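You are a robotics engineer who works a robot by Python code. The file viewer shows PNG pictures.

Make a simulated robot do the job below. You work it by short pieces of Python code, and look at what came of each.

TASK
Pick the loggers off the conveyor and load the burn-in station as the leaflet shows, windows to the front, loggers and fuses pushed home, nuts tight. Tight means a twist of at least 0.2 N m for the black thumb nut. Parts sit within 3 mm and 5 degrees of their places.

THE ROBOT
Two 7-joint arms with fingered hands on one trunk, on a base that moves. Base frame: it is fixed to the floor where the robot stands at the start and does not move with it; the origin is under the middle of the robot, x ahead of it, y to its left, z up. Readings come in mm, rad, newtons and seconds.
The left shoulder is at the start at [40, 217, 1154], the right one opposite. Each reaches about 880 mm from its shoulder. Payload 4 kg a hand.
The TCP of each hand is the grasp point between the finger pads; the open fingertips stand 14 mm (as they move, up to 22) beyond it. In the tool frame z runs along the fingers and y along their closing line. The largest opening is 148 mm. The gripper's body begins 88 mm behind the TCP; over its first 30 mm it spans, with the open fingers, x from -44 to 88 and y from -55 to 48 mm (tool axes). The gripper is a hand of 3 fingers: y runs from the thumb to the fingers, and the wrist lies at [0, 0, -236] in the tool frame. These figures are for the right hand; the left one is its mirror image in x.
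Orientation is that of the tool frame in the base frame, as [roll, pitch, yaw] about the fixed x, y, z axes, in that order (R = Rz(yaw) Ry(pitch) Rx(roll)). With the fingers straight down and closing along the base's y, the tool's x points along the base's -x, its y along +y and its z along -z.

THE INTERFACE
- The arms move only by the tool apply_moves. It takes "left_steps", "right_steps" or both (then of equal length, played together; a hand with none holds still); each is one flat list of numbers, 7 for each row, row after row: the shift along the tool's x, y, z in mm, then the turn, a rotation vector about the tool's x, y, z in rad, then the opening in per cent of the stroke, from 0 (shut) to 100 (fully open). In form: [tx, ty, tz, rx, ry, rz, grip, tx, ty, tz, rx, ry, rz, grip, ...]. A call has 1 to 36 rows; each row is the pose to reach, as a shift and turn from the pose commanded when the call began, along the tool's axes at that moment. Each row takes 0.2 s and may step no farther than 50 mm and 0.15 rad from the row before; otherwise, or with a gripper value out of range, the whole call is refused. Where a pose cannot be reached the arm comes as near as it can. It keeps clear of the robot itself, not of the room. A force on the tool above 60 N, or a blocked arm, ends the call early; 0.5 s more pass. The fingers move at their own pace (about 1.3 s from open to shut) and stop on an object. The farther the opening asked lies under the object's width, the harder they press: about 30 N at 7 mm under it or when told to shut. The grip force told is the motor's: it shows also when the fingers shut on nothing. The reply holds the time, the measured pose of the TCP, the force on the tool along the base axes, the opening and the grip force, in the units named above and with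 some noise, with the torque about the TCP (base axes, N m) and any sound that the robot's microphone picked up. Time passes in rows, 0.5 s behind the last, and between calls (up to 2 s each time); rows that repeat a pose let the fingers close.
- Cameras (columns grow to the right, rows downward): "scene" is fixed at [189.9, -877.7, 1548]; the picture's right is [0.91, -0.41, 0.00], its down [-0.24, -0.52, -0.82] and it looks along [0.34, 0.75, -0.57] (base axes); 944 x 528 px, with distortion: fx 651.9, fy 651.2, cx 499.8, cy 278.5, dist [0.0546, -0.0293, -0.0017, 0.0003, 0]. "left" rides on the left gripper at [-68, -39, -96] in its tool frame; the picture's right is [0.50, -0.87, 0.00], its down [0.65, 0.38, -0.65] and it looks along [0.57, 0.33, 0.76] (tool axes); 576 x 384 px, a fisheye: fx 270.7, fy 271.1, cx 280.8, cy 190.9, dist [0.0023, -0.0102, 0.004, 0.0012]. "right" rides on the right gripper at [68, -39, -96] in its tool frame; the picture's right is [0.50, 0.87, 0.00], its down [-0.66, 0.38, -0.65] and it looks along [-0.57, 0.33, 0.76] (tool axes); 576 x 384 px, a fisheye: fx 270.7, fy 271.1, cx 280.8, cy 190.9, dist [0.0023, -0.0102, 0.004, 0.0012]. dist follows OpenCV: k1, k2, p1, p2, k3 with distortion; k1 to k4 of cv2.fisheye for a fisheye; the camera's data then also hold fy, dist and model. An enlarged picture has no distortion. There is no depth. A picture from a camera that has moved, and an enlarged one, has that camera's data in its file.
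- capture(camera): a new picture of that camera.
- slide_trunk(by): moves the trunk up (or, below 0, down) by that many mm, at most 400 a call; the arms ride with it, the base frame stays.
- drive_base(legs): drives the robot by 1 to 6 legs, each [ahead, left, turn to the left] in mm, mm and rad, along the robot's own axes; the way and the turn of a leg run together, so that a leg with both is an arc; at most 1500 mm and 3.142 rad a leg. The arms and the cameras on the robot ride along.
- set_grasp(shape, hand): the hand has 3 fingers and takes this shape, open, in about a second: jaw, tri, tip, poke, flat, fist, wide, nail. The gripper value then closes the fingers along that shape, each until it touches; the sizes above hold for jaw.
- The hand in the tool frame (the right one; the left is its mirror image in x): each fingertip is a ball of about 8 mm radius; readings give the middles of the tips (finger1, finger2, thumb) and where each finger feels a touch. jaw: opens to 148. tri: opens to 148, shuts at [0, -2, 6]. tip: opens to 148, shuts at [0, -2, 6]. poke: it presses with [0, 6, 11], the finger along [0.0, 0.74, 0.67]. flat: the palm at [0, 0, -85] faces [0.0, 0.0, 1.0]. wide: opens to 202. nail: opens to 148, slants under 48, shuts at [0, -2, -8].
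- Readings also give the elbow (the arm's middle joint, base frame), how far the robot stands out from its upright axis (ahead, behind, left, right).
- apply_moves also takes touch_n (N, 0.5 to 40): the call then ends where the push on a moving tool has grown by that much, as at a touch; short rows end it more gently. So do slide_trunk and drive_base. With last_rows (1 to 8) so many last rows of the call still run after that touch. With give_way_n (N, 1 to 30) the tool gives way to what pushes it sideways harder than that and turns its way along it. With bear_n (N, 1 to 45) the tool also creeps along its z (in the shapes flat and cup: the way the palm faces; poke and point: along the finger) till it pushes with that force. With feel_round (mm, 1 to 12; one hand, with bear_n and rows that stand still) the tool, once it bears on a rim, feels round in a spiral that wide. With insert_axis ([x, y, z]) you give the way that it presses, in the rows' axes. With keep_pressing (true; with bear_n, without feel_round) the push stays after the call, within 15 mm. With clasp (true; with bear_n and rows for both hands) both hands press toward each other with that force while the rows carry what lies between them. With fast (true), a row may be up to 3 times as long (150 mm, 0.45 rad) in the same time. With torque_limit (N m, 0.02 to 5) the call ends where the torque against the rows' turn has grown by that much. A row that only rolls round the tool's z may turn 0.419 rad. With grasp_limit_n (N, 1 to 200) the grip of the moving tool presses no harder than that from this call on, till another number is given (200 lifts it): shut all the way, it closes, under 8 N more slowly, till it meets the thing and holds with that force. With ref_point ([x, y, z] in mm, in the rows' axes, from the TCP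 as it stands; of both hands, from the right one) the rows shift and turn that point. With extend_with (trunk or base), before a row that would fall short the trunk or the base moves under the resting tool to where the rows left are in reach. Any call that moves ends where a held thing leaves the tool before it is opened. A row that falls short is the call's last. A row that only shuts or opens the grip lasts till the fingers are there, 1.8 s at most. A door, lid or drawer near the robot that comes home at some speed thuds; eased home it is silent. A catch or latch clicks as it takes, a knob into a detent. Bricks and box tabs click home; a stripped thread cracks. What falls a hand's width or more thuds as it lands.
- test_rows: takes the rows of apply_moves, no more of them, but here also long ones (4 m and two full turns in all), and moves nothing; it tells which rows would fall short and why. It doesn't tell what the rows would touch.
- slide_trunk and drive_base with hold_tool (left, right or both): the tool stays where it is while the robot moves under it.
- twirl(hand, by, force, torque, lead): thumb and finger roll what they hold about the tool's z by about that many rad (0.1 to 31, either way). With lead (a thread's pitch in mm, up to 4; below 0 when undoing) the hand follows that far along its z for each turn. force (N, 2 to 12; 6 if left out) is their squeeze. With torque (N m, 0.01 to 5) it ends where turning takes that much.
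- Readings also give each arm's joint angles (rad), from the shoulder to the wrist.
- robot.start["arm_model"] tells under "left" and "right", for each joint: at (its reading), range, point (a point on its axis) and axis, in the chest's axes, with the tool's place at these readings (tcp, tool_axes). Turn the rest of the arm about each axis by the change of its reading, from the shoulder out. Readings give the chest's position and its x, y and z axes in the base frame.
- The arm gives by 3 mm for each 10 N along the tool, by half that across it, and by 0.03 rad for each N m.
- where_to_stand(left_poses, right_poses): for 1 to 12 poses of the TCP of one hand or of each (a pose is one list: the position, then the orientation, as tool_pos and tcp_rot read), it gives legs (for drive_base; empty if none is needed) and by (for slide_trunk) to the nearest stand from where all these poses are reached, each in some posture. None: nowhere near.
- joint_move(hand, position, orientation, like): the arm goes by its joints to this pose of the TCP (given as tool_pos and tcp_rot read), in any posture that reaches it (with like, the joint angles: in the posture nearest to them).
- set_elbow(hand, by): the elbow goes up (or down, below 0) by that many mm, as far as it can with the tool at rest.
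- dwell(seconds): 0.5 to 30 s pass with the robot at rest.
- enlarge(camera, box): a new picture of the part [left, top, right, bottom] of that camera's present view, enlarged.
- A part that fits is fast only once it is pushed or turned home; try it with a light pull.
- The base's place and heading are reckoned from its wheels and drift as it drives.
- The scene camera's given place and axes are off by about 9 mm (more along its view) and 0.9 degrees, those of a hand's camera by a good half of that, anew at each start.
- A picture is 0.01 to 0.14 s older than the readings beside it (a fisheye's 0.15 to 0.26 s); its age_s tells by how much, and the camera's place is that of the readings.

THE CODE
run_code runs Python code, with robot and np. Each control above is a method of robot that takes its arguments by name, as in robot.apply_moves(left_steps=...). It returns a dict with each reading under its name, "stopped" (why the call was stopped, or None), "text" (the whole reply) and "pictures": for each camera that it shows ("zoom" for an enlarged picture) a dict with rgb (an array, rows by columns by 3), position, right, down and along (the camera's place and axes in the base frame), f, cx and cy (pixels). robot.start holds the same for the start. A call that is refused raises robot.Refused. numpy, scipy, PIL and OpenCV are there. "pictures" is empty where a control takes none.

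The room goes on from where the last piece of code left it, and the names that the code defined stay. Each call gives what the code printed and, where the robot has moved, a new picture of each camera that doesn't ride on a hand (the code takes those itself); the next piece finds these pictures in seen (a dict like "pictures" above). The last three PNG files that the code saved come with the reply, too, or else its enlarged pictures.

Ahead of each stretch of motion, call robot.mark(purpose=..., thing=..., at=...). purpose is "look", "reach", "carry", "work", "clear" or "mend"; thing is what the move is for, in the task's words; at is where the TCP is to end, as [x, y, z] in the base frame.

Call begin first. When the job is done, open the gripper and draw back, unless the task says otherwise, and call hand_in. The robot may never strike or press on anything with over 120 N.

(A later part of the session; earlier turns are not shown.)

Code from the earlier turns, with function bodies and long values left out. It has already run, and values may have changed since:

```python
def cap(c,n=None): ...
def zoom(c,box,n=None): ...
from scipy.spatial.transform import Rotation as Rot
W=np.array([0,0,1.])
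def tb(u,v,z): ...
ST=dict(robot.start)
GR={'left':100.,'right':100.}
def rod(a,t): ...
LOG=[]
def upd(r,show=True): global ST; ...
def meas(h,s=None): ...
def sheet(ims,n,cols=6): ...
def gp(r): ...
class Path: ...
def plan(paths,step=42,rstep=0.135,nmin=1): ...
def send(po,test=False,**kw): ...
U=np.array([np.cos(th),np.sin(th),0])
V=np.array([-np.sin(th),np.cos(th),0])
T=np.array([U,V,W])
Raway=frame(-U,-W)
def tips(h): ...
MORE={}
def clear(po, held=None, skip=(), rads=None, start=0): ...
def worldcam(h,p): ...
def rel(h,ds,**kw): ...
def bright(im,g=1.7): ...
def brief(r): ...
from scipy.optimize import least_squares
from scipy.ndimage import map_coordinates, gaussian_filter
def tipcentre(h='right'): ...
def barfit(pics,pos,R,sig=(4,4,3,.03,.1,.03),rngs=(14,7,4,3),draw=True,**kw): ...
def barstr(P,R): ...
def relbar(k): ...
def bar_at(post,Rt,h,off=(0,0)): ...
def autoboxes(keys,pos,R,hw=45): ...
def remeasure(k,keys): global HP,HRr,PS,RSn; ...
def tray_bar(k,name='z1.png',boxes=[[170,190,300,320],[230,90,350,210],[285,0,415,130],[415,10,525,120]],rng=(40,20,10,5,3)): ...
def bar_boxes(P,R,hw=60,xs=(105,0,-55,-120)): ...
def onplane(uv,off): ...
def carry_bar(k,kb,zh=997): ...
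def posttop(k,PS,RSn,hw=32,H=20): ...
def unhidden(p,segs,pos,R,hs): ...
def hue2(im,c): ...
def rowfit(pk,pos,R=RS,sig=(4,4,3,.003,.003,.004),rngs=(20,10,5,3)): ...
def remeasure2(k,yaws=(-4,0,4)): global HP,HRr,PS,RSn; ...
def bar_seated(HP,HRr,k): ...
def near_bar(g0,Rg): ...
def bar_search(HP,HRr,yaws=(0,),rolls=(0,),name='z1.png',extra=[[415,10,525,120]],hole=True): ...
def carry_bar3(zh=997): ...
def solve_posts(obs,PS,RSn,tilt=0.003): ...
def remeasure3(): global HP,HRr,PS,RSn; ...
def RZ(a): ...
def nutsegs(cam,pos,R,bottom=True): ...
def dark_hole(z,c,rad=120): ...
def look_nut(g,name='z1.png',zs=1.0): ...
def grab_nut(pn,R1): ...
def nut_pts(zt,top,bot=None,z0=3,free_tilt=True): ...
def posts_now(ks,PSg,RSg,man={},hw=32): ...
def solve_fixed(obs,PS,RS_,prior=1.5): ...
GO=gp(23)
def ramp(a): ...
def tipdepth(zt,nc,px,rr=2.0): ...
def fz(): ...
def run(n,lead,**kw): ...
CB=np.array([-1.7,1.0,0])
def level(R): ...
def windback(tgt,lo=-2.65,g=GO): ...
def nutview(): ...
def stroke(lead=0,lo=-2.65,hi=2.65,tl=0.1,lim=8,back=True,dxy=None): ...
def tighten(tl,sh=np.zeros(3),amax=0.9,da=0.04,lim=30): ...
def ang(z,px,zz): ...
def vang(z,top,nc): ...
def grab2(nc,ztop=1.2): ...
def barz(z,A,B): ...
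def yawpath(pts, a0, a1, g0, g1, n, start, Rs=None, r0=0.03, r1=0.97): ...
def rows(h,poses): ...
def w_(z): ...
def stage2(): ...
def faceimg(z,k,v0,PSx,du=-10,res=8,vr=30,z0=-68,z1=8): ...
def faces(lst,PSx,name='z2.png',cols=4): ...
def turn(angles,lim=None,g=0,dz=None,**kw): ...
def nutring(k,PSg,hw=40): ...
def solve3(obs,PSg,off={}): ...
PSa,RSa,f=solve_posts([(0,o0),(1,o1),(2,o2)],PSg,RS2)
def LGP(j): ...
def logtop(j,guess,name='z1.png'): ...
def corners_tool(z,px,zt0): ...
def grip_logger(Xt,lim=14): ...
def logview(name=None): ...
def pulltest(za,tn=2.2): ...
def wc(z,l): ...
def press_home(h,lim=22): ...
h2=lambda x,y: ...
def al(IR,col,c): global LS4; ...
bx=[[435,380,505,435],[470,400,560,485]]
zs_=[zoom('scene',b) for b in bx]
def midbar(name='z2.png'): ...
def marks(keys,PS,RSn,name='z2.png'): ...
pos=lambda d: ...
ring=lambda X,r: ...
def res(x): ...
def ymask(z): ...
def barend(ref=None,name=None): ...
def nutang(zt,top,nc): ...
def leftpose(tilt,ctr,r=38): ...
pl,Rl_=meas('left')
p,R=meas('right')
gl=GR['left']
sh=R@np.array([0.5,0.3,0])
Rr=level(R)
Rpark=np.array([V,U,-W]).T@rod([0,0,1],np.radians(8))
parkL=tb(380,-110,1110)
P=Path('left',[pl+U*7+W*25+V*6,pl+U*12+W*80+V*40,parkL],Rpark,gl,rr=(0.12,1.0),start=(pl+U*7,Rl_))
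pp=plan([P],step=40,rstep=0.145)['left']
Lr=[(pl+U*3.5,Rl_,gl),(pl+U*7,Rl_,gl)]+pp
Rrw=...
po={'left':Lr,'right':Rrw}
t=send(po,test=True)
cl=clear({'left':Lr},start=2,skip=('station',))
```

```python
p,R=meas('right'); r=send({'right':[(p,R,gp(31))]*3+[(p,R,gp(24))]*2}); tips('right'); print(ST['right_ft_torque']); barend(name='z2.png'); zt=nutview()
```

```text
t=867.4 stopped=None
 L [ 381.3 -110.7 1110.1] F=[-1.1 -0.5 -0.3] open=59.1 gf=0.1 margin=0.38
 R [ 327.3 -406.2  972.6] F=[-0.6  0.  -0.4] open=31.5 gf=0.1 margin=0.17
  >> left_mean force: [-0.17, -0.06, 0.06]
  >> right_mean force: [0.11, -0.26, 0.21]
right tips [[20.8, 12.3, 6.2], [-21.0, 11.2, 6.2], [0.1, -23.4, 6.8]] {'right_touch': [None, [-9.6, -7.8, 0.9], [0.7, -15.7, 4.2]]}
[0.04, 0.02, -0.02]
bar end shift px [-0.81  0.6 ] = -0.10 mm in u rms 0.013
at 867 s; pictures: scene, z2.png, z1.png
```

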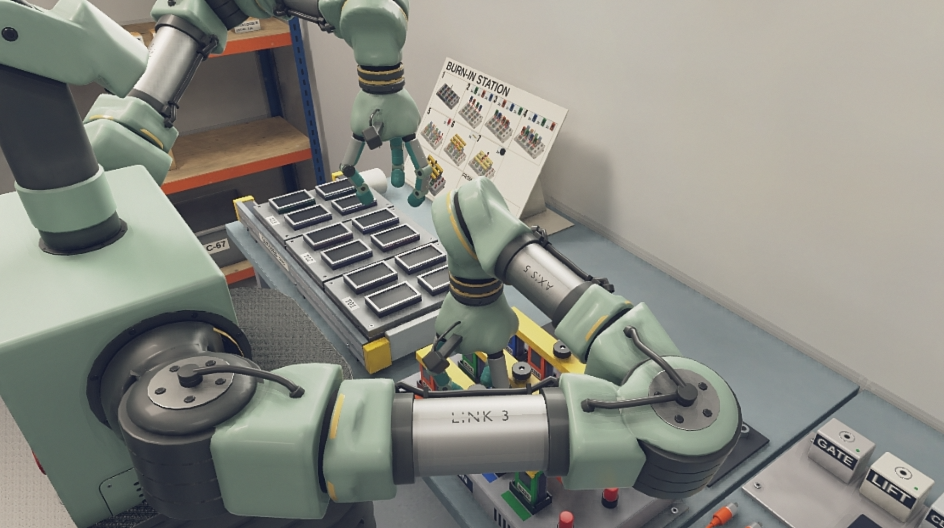

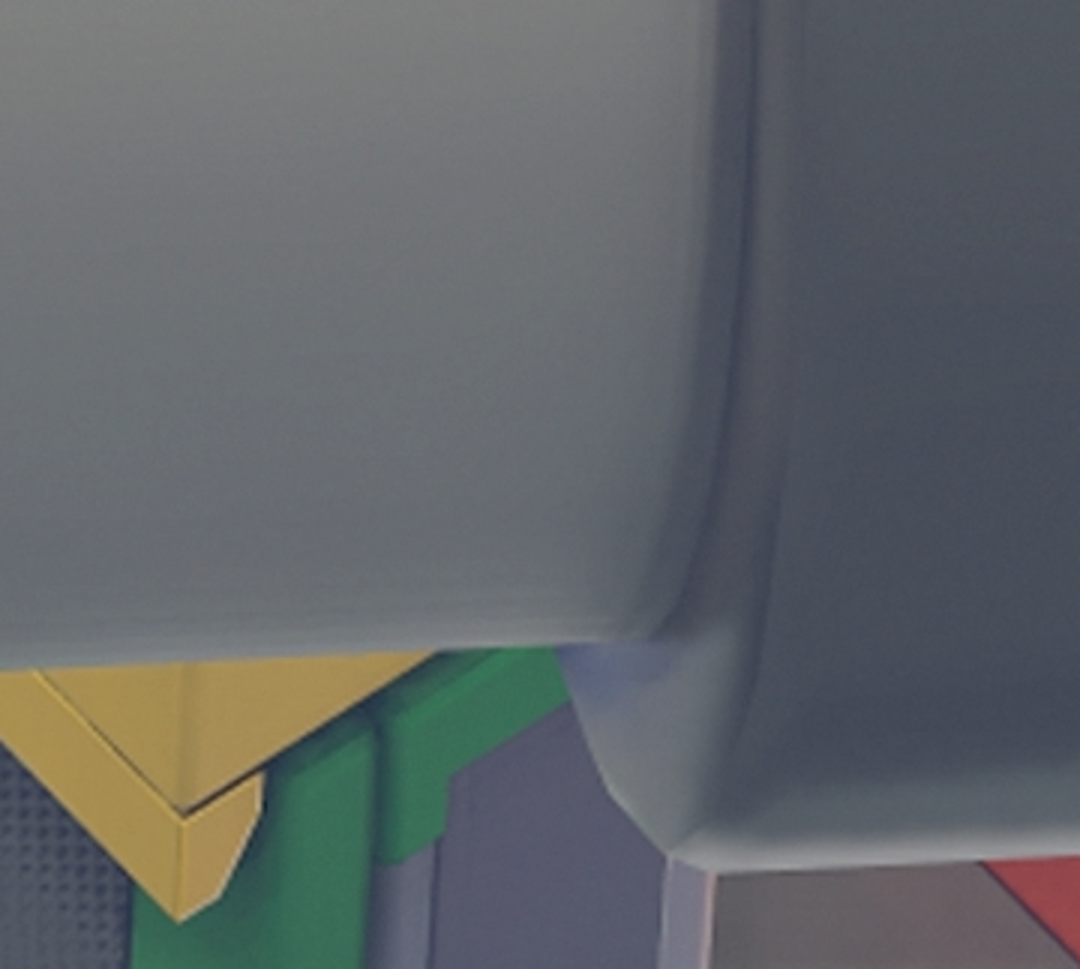

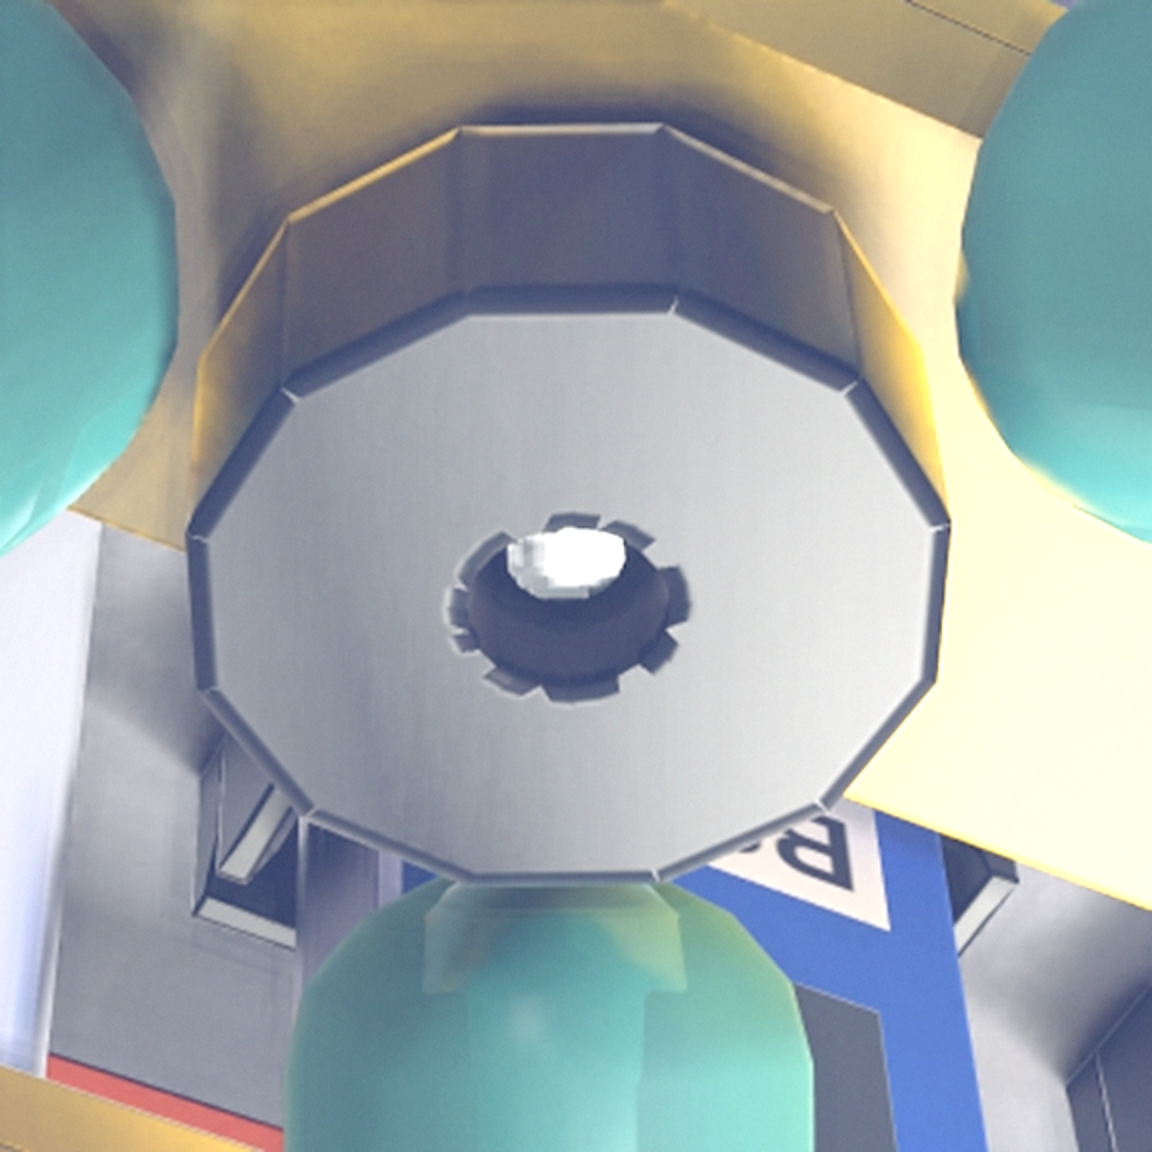

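```python
top=np.array([(467,288),(680,287),(858,381),(951,525),(938,682),(830,813),(658,884),(472,885),(304,822),(197,691),(187,536),(283,386)])/2-.25
nc,ax=nut_pts(zt,top,{0:h2(458,127),1:h2(664,124),2:h2(836,210),11:h2(286,221)},z0=1.0); print('nut angle',nutang(zt,top,nc),'in tool',vang(zt,top,nc)); print(CB)
p,R=meas('right'); sh=R@np.r_[nc[:2]-np.array(CB)[:2],0]+W*np.clip(0.8-nc[2],-1,1); print(T@sh)
r=send({'right':[(p+sh,R,gp(24))]*2+[(p+sh,R,0)]*3},grasp_limit_n=20); tips('right'); print(tipcentre())
r=turn(list(-np.arange(0.04,0.5,0.04)),lim=20,torque_limit=0.4); barend()
```

```text
nut top in tool [ 0.71 -0.84  0.46] axis [-0.66  0.13] rms 1.1
nut angle 17.979165193156376 in tool 314.58289207991623
[-1.7  1.   0. ]
[-2.52 -1.69  0.34]
t=869.6 stopped=None
 L [ 381.1 -110.7 1110.3] F=[-0.1  0.7 -0.3] open=59.1 gf=0.0 margin=0.38
 R [ 321.5 -406.2  973.4] F=[-1.   1.1 -1.2] open=22.7 gf=16.1 margin=0.15
  >> left_mean force: [0.03, 0.15, 0.22]
  >> right_mean force: [-0.34, 0.06, 0.07]
right tips [[13.8, 7.9, 5.0], [-16.1, 9.2, 5.5], [0.3, -17.8, 4.5]] {'right_touch': [[9.1, 6.0, 4.2], [-11.1, 6.7, 5.2], [-1.6, -13.8, 5.2]]}
(array([-1.54, -0.44]), np.float64(17.459956903440663))
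t=872.7 stopped=None
 L [ 381.7 -111.2 1110.1] F=[-0.7  1.   0.1] open=59.1 gf=0.1 margin=0.38
 R [ 324.6 -406.5  972. ] F=[ 6.3 -1.6 -0.7] open=23.2 gf=19.8 margin=0.15
right tips [[14.3, 8.5, 5.7], [-15.4, 8.3, 5.3], [0.3, -17.8, 4.5]] {'right_touch': [[10.6, 4.7, 5.6], [-9.7, 7.4, 5.1], [0.9, -12.5, 3.8]]}
turned -0.481 q7 2.098 torque [0.0, -0.03, -0.06]
bar end shift px [ 7.51 -3.28] = 0.95 mm in u rms 0.015
at 873 s; pictures: scene, 1614_zoom.png
```

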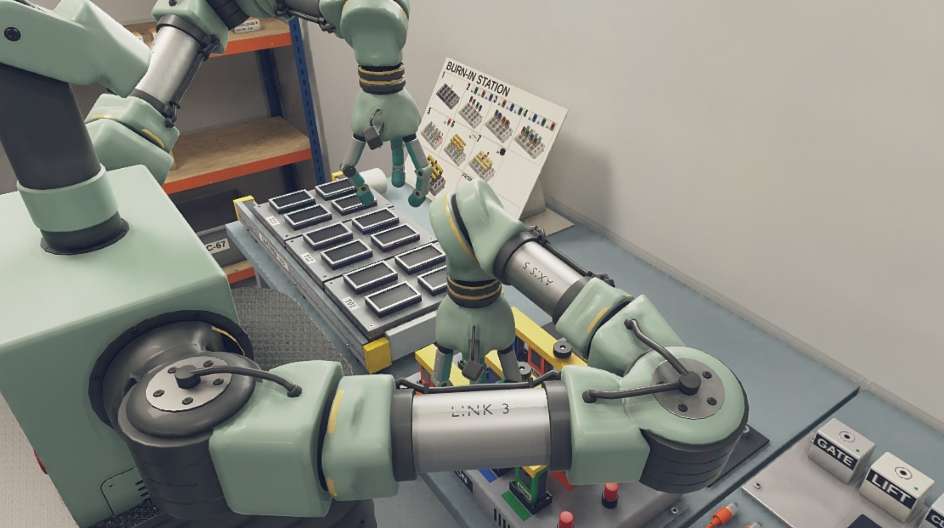

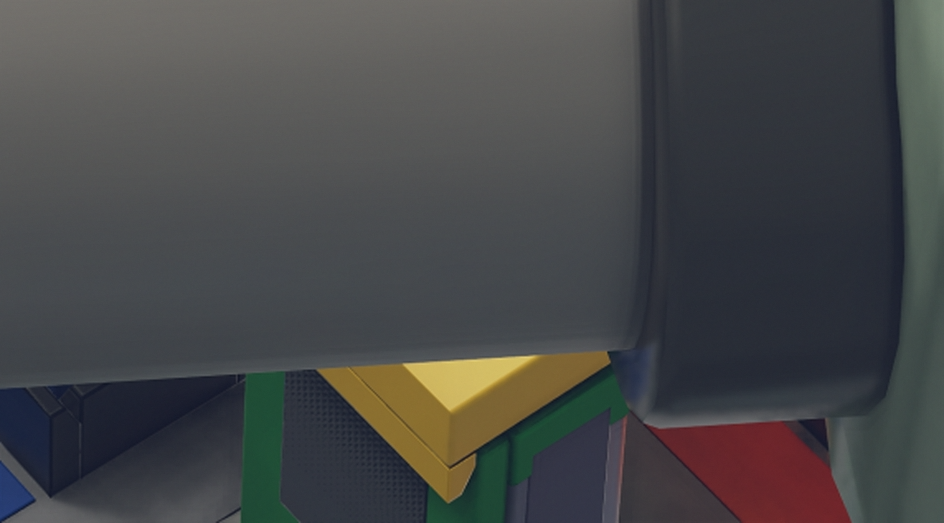

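```python
r=stroke(lead=1.0,lo=2.65,hi=-2.65,tl=0.2,lim=10,dxy=U*1.1-V*0.2+W*0.8)
for i in range(2):
    if r['stopped'] or 'heard' in r['text']: break
    F=T@fz(); r=stroke(lead=1.0,lo=2.65,hi=-2.65,tl=0.2,lim=10,dxy=T.T@np.array([F[0],F[1],0])*0.1)
barend(); zt=nutview()
```

```text
rows 20 dt 6.2 q [1.979, 0.688, -1.836, 2.358, -1.834, 1.618, -2.471] torque [0.0, -0.01, 0.01]
t=878.9 stopped=None
 L [ 381.4 -110.9 1110.2] F=[-0.8 -0.8 -0.5] open=59.1 gf=0.0 margin=0.38
 R [ 323.8 -407.5  975.7] F=[ 2.7 -0.6 -0.3] open=21.8 gf=10.3 margin=0.16
right tips [[14.7, 7.4, 6.8], [-14.6, 8.7, 4.6], [0.3, -17.8, 4.5]] {'right_touch': [[10.7, 5.4, 5.7], [-13.0, 4.9, 5.0], [-0.3, -13.2, 4.7]]}
rows 31 dt 8.1 q [1.99, 0.688, -1.85, 2.358, -1.827, 1.602, -2.648] torque [0.03, 0.0, -0.01]
t=887.0 stopped=None
 L [ 381.4 -111.2 1110.2] F=[-0.4  0.8 -0.2] open=59.1 gf=0.1 margin=0.38
 R [ 323.6 -407.9  975.8] F=[-0.4  0.8  0.2] open=22.8 gf=7.2 margin=0.16
right tips [[16.4, 9.5, 4.7], [-15.1, 9.4, 6.0], [-0.3, -18.4, 5.0]] {'right_touch': [[10.2, 6.5, 5.3], [-9.9, 6.7, 6.2], [-0.5, -13.0, 5.7]]}
rows 31 dt 8.0 q [2.004, 0.682, -1.873, 2.365, -1.827, 1.581, -2.628] torque [-0.01, -0.04, -0.06]
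t=895.0 stopped=None
 L [ 381.4 -110.7 1110.1] F=[ 0.7 -0.2 -0.3] open=59.1 gf=0.0 margin=0.39
 R [ 323.  -407.1  977.7] F=[ 2.7 -0.9 -0.3] open=21.6 gf=9.9 margin=0.15
right tips [[15.1, 8.9, 4.9], [-16.0, 8.7, 5.9], [-0.4, -18.1, 5.5]] {'right_touch': [[9.9, 5.5, 4.8], [-10.2, 4.9, 6.0], [1.2, -12.5, 5.4]]}
bar end shift px [ 4.1  -2.07] = 0.52 mm in u rms 0.009
at 895 s; pictures: scene, z1.png
```

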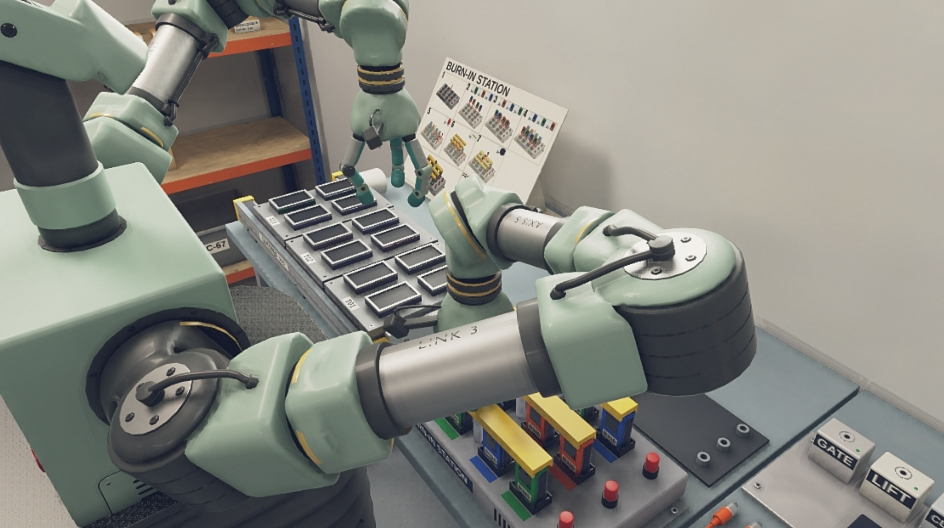

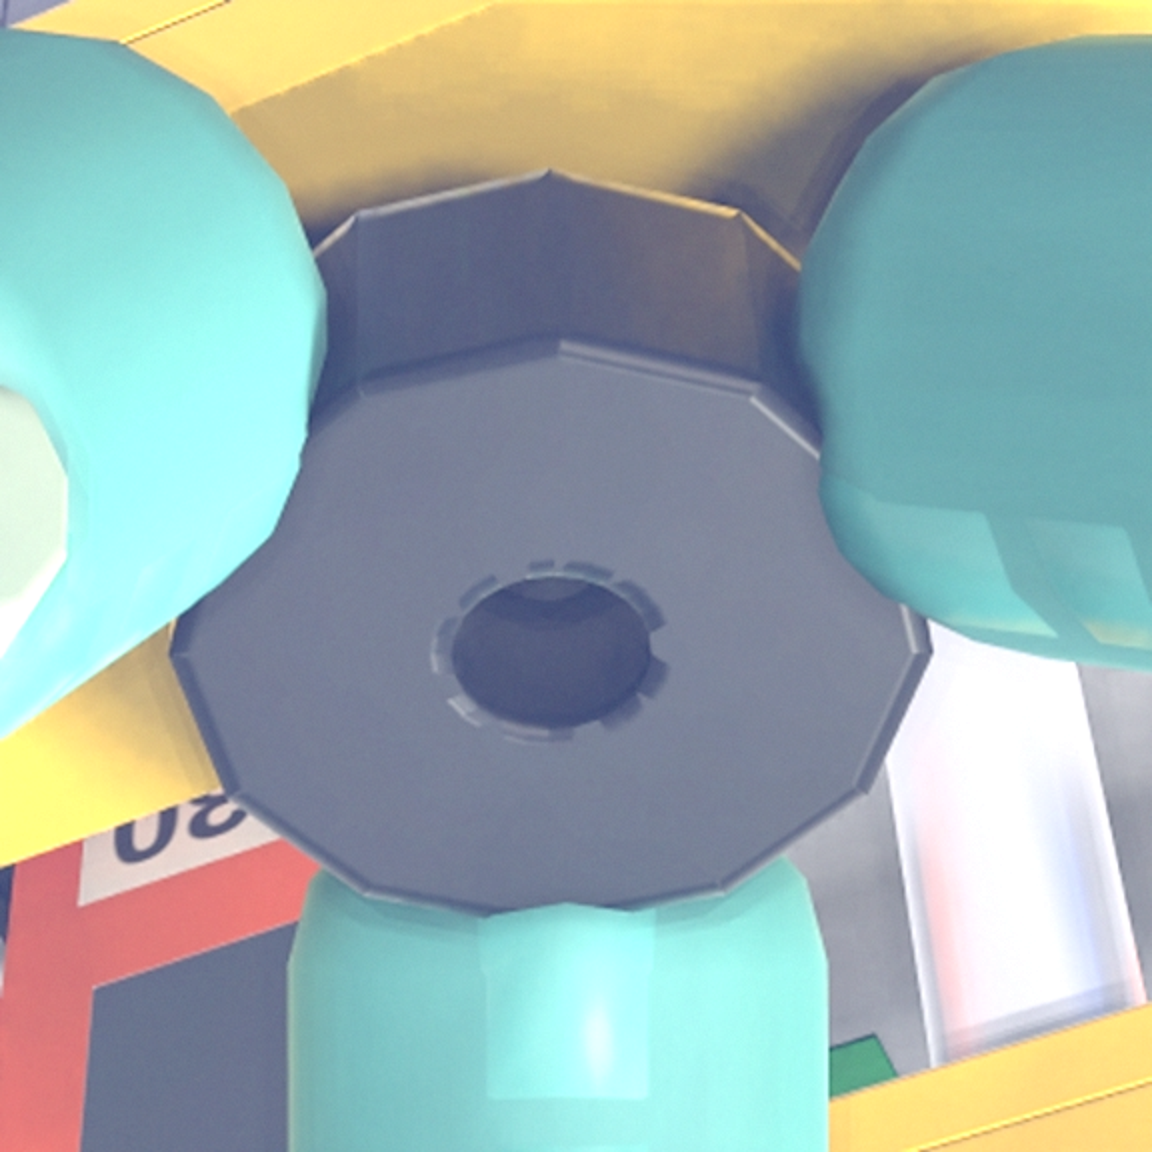

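```python
def cmp_patch(za_,zb_,box):
    A=gaussian_filter(np.log(za_['rgb'].astype(np.float32).mean(2)+5),1.0); B=gaussian_filter(np.log(zb_['rgb'].astype(np.float32).mean(2)+5),1.0)
    x0,y0,x1,y1=box; yy,xx=np.mgrid[y0:y1,x0:x1]; a=A[y0:y1,x0:x1]; a=(a-a.mean())/a.std()
    def res(d):
        b=map_coordinates(B,[yy+d[1],xx+d[0]],order=1); return ((b-b.mean())/b.std()-a).ravel()
    s=least_squares(res,[0.3,0.3],diff_step=1e-2); return np.round(s.x,2),round(float(np.sqrt(np.mean(s.fun**2))),2)
cap('scene'); zn=[zoom('scene',b) for b in bx]
sheet([bright(z['rgb'],1.3) for z in zn],'z2.png',1)
print('01 label',cmp_patch(zs_[0],zn[0],(262,262,368,420)),'socket',cmp_patch(zs_[0],zn[0],(370,440,440,520)))
print('01 label b',cmp_patch(zs_[1],zn[1],(58,45,125,145)),'socket',cmp_patch(zs_[1],zn[1],(110,160,180,230)))
print('02 label',cmp_patch(zs_[1],zn[1],(283,288,362,402)),'window',cmp_patch(zs_[1],zn[1],(280,230,365,340)),'socket',cmp_patch(zs_[1],zn[1],(345,420,420,490)))
print('03 window',cmp_patch(zs_[1],zn[1],(465,455,680,520)))
print('13 label',cmp_patch(zs_[1],zn[1],(758,335,848,448)),'12 label',cmp_patch(zs_[1],zn[1],(552,135,632,240)))
```

```text
01 label (array([0.  , 0.12]), 0.69) socket (array([0.06, 0.09]), 0.29)
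01 label b (array([0.  , 0.09]), 0.68) socket (array([0.02, 0.03]), 0.09)
02 label (array([0.  , 0.01]), 0.06) window (array([0.  , 0.12]), 0.39) socket (array([0.15, 0.14]), 0.14)
03 window (array([-0.79,  1.6 ]), 0.83)
13 label (array([ 0.  , -0.01]), 0.2) 12 label (array([ 0.  , -0.59]), 0.88)
at 895 s; pictures: z2.png
```

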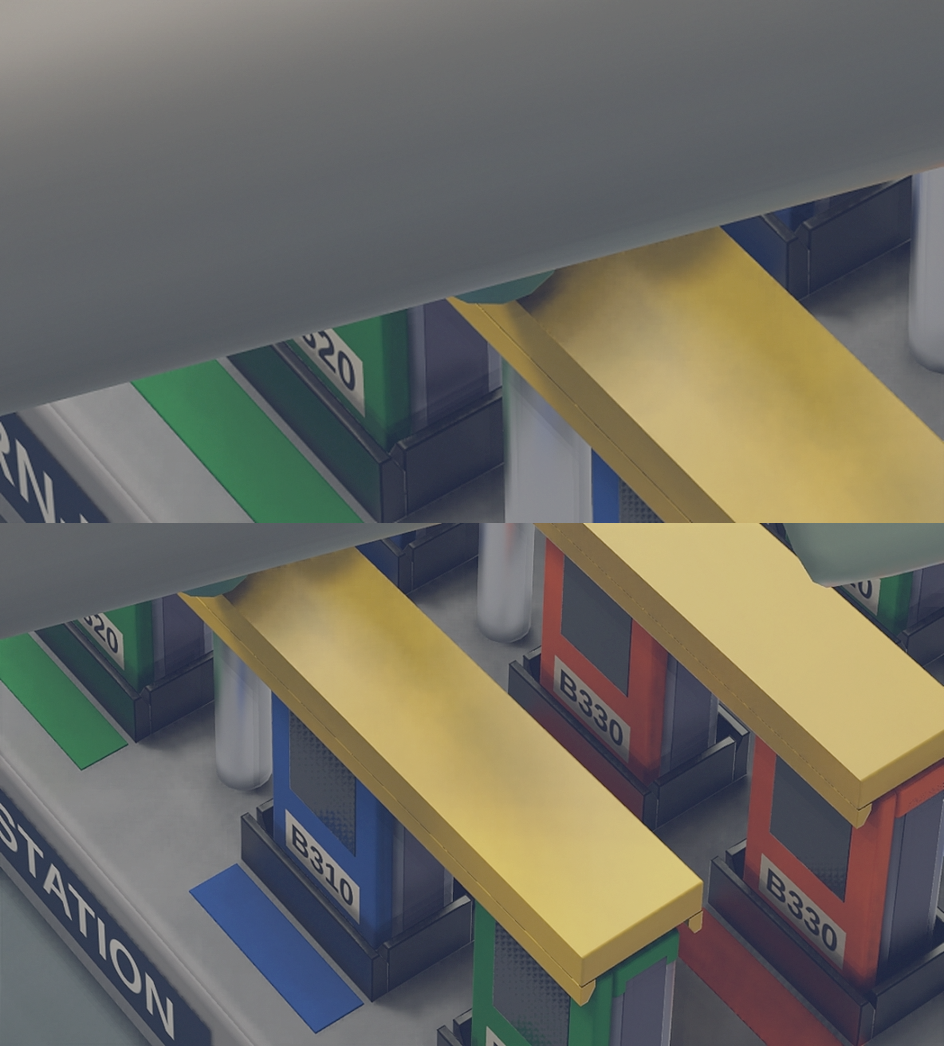

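```python
def cmp_patch(za_,zb_,box,rg=3):
    A=gaussian_filter(np.log(za_['rgb'].astype(np.float32).mean(2)+5),1.0); B=gaussian_filter(np.log(zb_['rgb'].astype(np.float32).mean(2)+5),1.0)
    x0,y0,x1,y1=box; yy,xx=np.mgrid[y0:y1,x0:x1]; a=A[y0:y1,x0:x1]; a=(a-a.mean())/a.std()
    def c(d):
        b=map_coordinates(B,[yy+d[1],xx+d[0]],order=1); return np.mean(((b-b.mean())/b.std()-a)**2)
    best=min(((x,y) for x in np.arange(-rg,rg+.1,.5) for y in np.arange(-rg,rg+.1,.5)),key=c)
    best=min(((best[0]+x,best[1]+y) for x in np.arange(-.4,.41,.1) for y in np.arange(-.4,.41,.1)),key=c)
    return np.round(best,1),round(float(np.sqrt(c(best))),2)
print('01 label',cmp_patch(zs_[0],zn[0],(325,345,368,395)),'socket',cmp_patch(zs_[0],zn[0],(375,455,440,520)))
print('02 label',cmp_patch(zs_[1],zn[1],(283,288,362,402)),'socket',cmp_patch(zs_[1],zn[1],(345,420,420,490)))
print('03 window',cmp_patch(zs_[1],zn[1],(485,470,520,520)),cmp_patch(zs_[1],zn[1],(608,462,680,500)))
print('13 label',cmp_patch(zs_[1],zn[1],(758,335,848,448)),'12 label',cmp_patch(zs_[1],zn[1],(552,135,632,240)))
```

```text
01 label (array([-0., -0.]), 0.02) socket (array([0.1, 0.2]), 0.33)
02 label (array([-0., -0.]), 0.06) socket (array([0.1, 0.1]), 0.14)
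03 window (array([-0.1,  1.5]), 0.15) (array([-2.6, -2.6]), 0.83)
13 label (array([-0., -0.]), 0.2) 12 label (array([-0. , -0.7]), 0.88)
at 895 s; pictures: none, as the robot has not moved
```

```python
F=T@fz(); r=stroke(lead=0.8,lo=2.65,hi=-2.65,tl=0.2,lim=10,dxy=T.T@np.array([F[0],F[1],0])*0.1-W*0.8)
if not(r['stopped'] or 'heard' in r['text']):
    F=T@fz(); r=stroke(lead=0.8,lo=2.65,hi=-2.65,tl=0.2,lim=11,dxy=T.T@np.array([F[0],F[1],0])*0.1-W*0.3)
zt=nutview()
for l in LOG:
    if 660<l['time_s']<700: p_,R_=meas('right',l); print(round(l['time_s'],1),np.round(T@p_,1),l['right_joint angles'][6],np.round(T@np.array(l['right_ft_force']),1),(l['stopped'] or '')[:60])
```

```text
rows 31 dt 8.0 q [2.007, 0.682, -1.871, 2.36, -1.817, 1.583, -2.66] torque [0.01, -0.01, -0.02]
t=903.0 stopped=None
 L [ 381.5 -110.7 1110.2] F=[ 0.5 -0.1  0.4] open=59.1 gf=0.0 margin=0.38
 R [ 323.7 -407.   976. ] F=[ 2.3 -0.7 -0.6] open=20.6 gf=9.8 margin=0.15
right tips [[16.2, 9.3, 5.3], [-14.8, 8.8, 5.7], [0.1, -18.5, 5.8]] {'right_touch': [[11.3, 6.3, 6.4], [-10.9, 5.6, 6.8], [-0.3, -12.8, 6.4]]}
rows 31 dt 8.0 q [1.998, 0.688, -1.861, 2.358, -1.822, 1.593, -2.66] torque [-0.04, 0.02, 0.01]
t=911.0 stopped=None
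 L [ 381.  -111.1 1110.2] F=[ 0.4 -0.2  0.8] open=59.1 gf=0.1 margin=0.38
 R [ 324.3 -406.5  976.5] F=[-1.6 -1.   0.1] open=21.8 gf=10.9 margin=0.16
right tips [[15.5, 6.7, 4.5], [-14.8, 9.2, 4.8], [-0.2, -17.4, 6.1]] {'right_touch': [[11.4, 6.5, 5.1], [-10.1, 7.5, 4.3], [-1.6, -12.2, 5.4]]}
663.6 [ 323.2 -406.5  976. ] -2.85 [ 2.7 -2.9  0. ] 
672.6 [ 322.5 -406.8  977.2] -2.852 [-0.4 -2.7  1.6] 
681.1 [ 323.1 -405.2  979.5] -2.899 [-0.5 -1.1  0.8] 
682.7 [ 323.1 -405.9  993.6] -2.925 [-0.5 -0.3  0.2] 
687.1 [ 601.  -517.6  868.2] -1.904 [ 0.2  0.4 -0.8] 
688.6 [ 600.3 -521.1  862.9] -1.904 [ 0.3 -1.2  0.4] stopped in row 5 (right hand): the force on the tool changed
693.3 [ 317.3 -405.8  991.8] 1.061 [ 0.3  0.1 -1.3] 
695.8 [ 314.6 -404.7  956.9] 1.107 [-0.7  0.1  0.3] 
696.9 [ 313.4 -402.6  956.2] 1.105 [-2.7  1.4  1.1] 
699.1 [ 316.9 -407.9 1004.3] 1.037 [-0.1 -0.5 -0.1]
at 911 s; pictures: scene, z1.png
```

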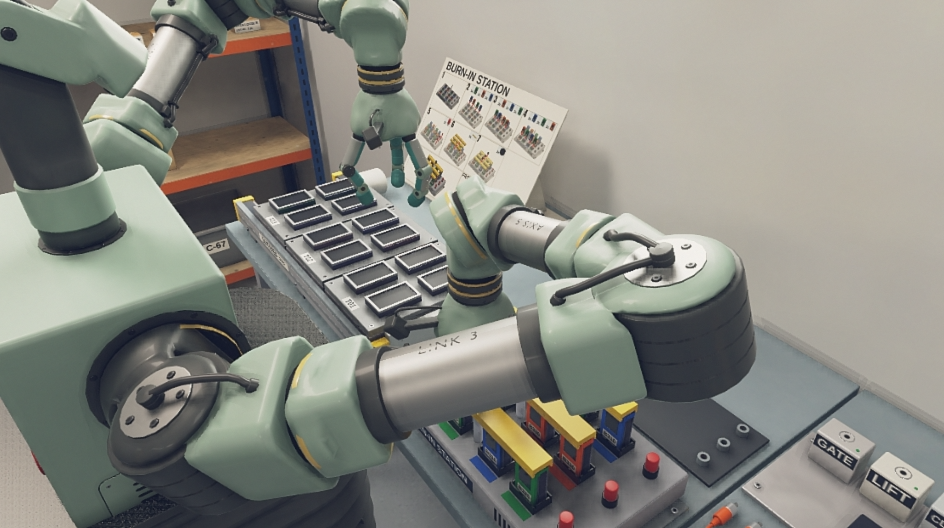

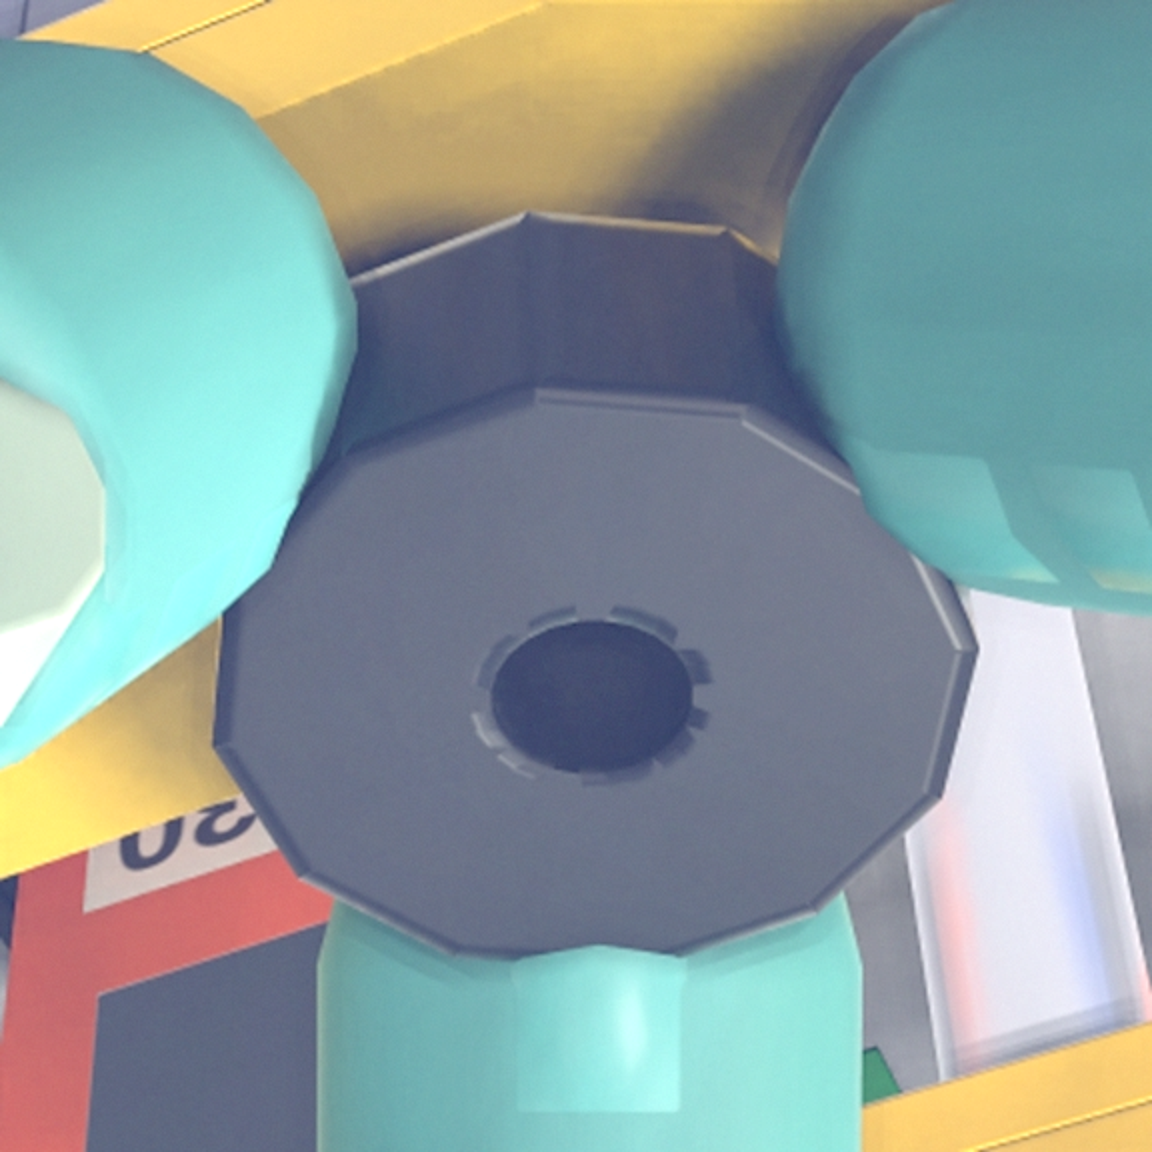

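```python
p,R=meas('right'); z0=p[2]; s=-U*0.2
po={'right':[(p+s+W*h_,R@rod([0,0,1],a_),0) for h_,a_ in((0.3,-.1),(0.8,-.2),(2,-.22),(4,-.22),(7,-.22),(11,-.22),(16,-.22))]}
r=send(po,touch_n=3.5); tips('right'); print('rose',meas('right')[0][2]-z0,ST['right_joint angles'][6]); zt=nutview()
```

```text
t=912.9 stopped=None
 L [ 380.9 -110.8 1110.3] F=[-0.4 -0.1  0.3] open=59.1 gf=0.1 margin=0.38
 R [ 324.  -406.5  993. ] F=[0.1 0.2 0.2] open=21.8 gf=11.3 margin=0.10
right tips [[16.1, 9.5, 5.4], [-14.8, 9.2, 4.8], [-0.2, -17.4, 6.1]] {'right_touch': [[11.4, 7.1, 4.9], [-11.1, 6.1, 4.7], [-1.1, -11.5, 6.3]]}
rose 16.5 -2.906
at 913 s; pictures: scene, z1.png
```

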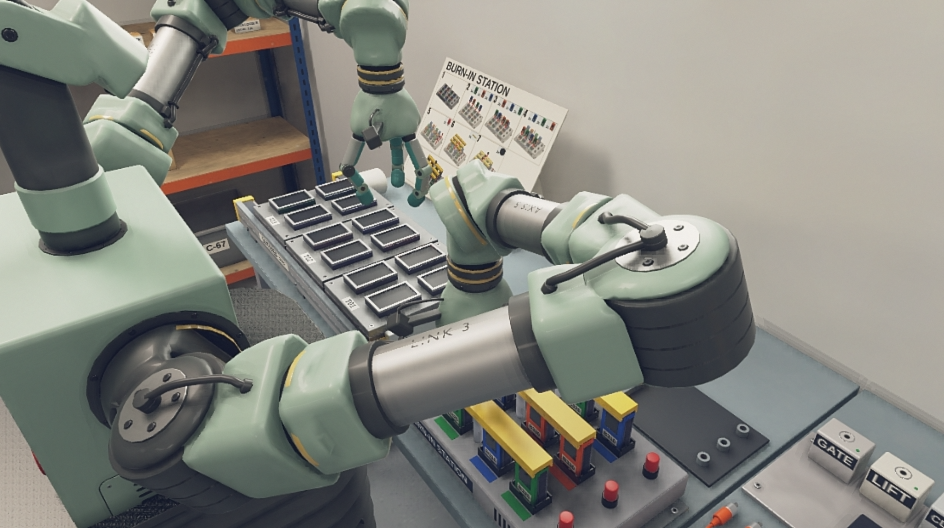

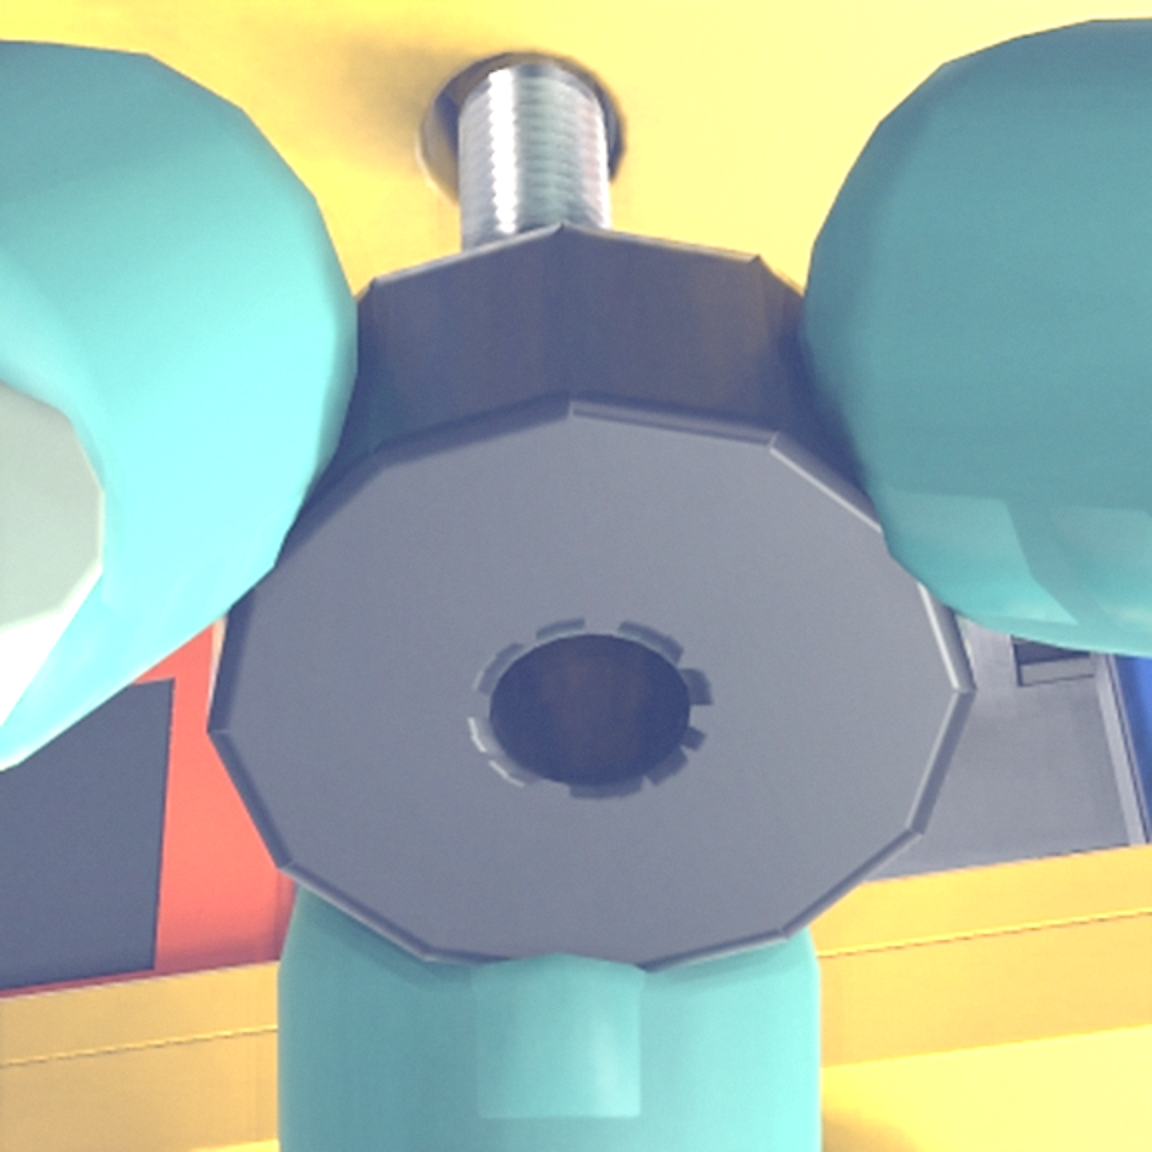

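```python
p,R=meas('right'); a0=np.degrees(Rot.from_matrix(R@Raway.T).as_rotvec()[2])%360; print(a0,np.abs(RZ(a0)-R).max())
dst=tb(600,-521,862.5); hv=dst+W*6
pts=[p+W*14+U*12,tb(400,-436,1013),tb(500,-480,1010),tb(590,-517,985),hv+W*50,hv]
out=yawpath(pts,a0,110,0,0,17,p,Rs=R); po={'right':out}
print([tuple(int(round(y)) for y in T@x[0]) for x in po['right']])
t=send(po,test=True); print(t); cl=clear(po,start=1,skip=('station',))
if t.startswith('every') and cl>5:
    robot.mark(purpose='mend',thing='black thumb nut (front), back to the tray for a while',at=list(dst))
    r=send(po)
    r=rel('right',[(-W*x,0) for x in (2,4,5.5,7,8.5,10)],touch_n=2.5); tips('right')
```

```text
230.095706641059 0.0009999998333333417
max step 30.120494930987242 0.1465783592031849
[(329, -407, 998), (341, -410, 1004), (361, -418, 1009), (386, -430, 1011), (414, -442, 1012), (441, -454, 1012), (469, -466, 1011), (497, -478, 1008), (524, -490, 1003), (551, -501, 996), (576, -511, 983), (593, -518, 960), (598, -520, 930), (599, -521, 906), (600, -521, 888), (600, -521, 875), (600, -521, 868)]
every row is in reach
clearance [(6.4, 'r:table', 16), (14.2, 'r:post0', 1), (21.1, 'r:pn1', 2), (22.3, 'r:post1', 3), (28.0, 'r:pn2', 5)] rows 17
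t=916.8 stopped=None
 L [ 381.2 -110.9 1110.3] F=[-0.   1.2 -0.2] open=59.1 gf=0.0 margin=0.38
 R [ 599.6 -522.   868.5] F=[ 0.1 -0.6  0.2] open=21.2 gf=7.7 margin=0.62
t=918.7 stopped=stopped in row 6 (right hand): the force on the tool changed by as much as was asked; the commanded pose now lies on the row's line, as far along as the tool got
 L [ 381.5 -111.  1110.1] F=[-0.4 -0.6 -1.1] open=59.1 gf=0.1 margin=0.38
 R [ 601.9 -522.6  861. ] F=[-0.5  0.  -0.9] open=21.3 gf=9.2 margin=0.62
right tips [[16.1, 9.5, 5.4], [-14.2, 9.3, 4.7], [0.2, -17.1, 4.5]] {'right_touch': [[11.2, 6.9, 5.8], [-11.4, 7.0, 4.3], [-1.1, -11.0, 4.8]]}
at 919 s; pictures: scene
```

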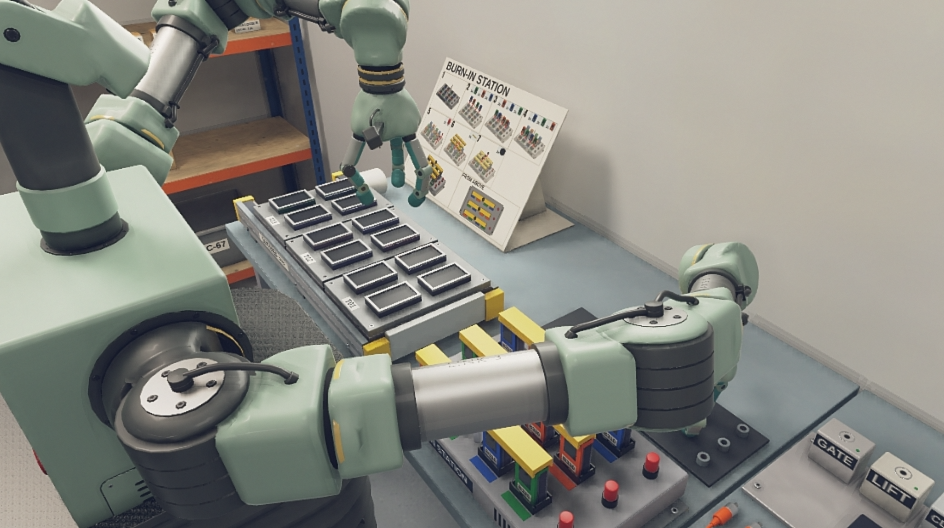

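```python
p,R=meas('right'); NUTX=p.copy(); MORE['nut1']=(p-W*8.4,(11.5,11.5,8)); q=T@p
up=tb(317,-406.5,1006)
pts=[p+W*60,tb(q[0]-12,q[1]+4,985),tb(500,-480,1012),tb(390,-432,1014),up]
out=yawpath(pts,110,0.6,gp(24),gp(45),16,p+W*0.5,Rs=R)
out=[(p_,R_,gp(24)+(gp(50)-gp(24))*np.clip((i-7)/8,0,1)) for i,(p_,R_,g_) in enumerate(out)]
po={'right':[(p+W*0.5,R,gp(24))]*2+out}
t=send(po,test=True); print(t); cl=clear(po,start=4,skip=('station',))
if t.startswith('every') and cl>5:
    robot.mark(purpose='mend',thing='front clamp bar (take it off again)',at=list(up))
    r=send(po)
    r=upd(robot.set_grasp(shape='jaw',hand='right'),False); GR['right']=100; brief(r)
    cap('right','r.png'); obs,ims=posts_now([0,1],PSa,RSa); sheet(ims,'z2.png',2)
```

```text
max step 32.87099403209244 0.14425423554913455
every row is in reach
clearance [(19.1, 'r:pn1', 16), (19.9, 'r:post1', 15), (21.8, 'r:post0', 14), (24.5, 'r:nut1', 4), (25.9, 'r:pn2', 12)] rows 18
t=923.4 stopped=None
 L [ 381.1 -110.8 1110.2] F=[-0.1  0.2 -0.2] open=59.1 gf=0.0 margin=0.38
 R [ 316.6 -405.6 1005.2] F=[-0.2 -0.7  0.7] open=83.0 gf=0.1 margin=0.16
t=924.3 stopped=None
 L [ 381.1 -110.7 1110.2] F=[ 0.2 -0.5 -0.1] open=59.1 gf=0.1 margin=0.38
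 R [ 316.6 -405.5 1005.1] F=[0.1 0.1 0.4] open=141.8 gf=0.0 margin=0.16
post 0 tip rel. model [1.   0.76 0.  ] score 5.9
post 1 tip rel. model [0.47 1.13 0.  ] score 9.5
at 924 s; pictures: scene, r.png, z2.png
```

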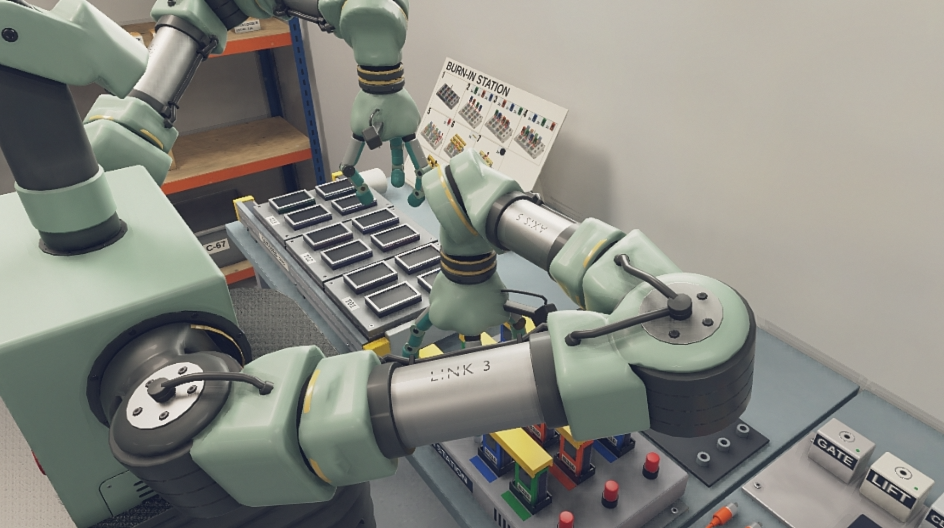

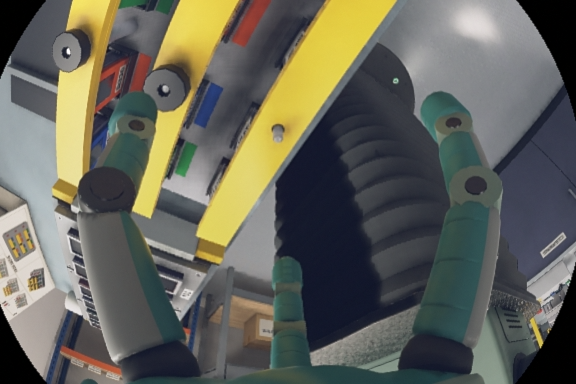

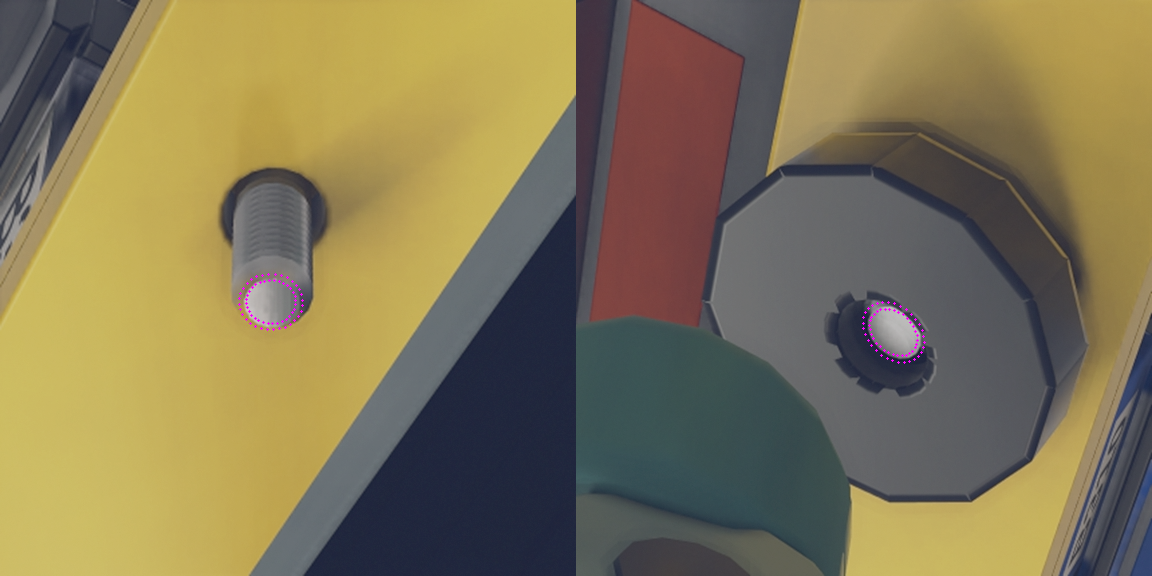

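```python
PS,RSn,f=solve_posts(obs,PSa,RSa); Rt=np.array([RSn[:,1],-RSn[:,0],RSn[:,2]]).T; print('station',barstr(PS,Rt),np.round(f,1)); Pb0=PS+RSn@[-140,0,8]
zz=[worldcam('right',zoom('right',b)) for b in [[200,130,290,220],[240,70,340,170],[290,0,400,100]]]
BP,BR,q_,im=barfit(zz,Pb0,rod([0,0,1],np.radians(0.6))@Rt,sig=(.7,.5,.7,.003,.003,.01),rngs=(14,7,4,3),hole=False,ends=False); print(barstr(BP,BR),'rel',RSn.T@(BP-Pb0)); sheet(im,'z1.png',3)
x_=T@BR[:,0]; yawb=np.arctan2(-x_[0],x_[1])
Rg=rod([0,0,1],yawb)@Raway; gb=BP-Rg@np.array([0,-8.7,-3.5]); p,R=meas('right'); d=gb-p; lat=d-W*(d@W); dz=d@W; print(T@d,np.degrees(yawb))
```

```text
station uvz [ 463.7 -404.1  948.8] yaw 0.48 pitch(+V up) -0.00 roll(top to +U) -0.02 [ 0.  -0.1  0.3 -0.   0.1  0.  -0.1]
uvz [ 323.7 -405.3  956.7] yaw 1.03 pitch(+V up) 0.03 roll(top to +U) 0.06 rel [ 0.01 -0.   -0.13]
[ -1.61   0.06 -51.94] 1.0317624589155343
at 924 s; pictures: z1.png
```

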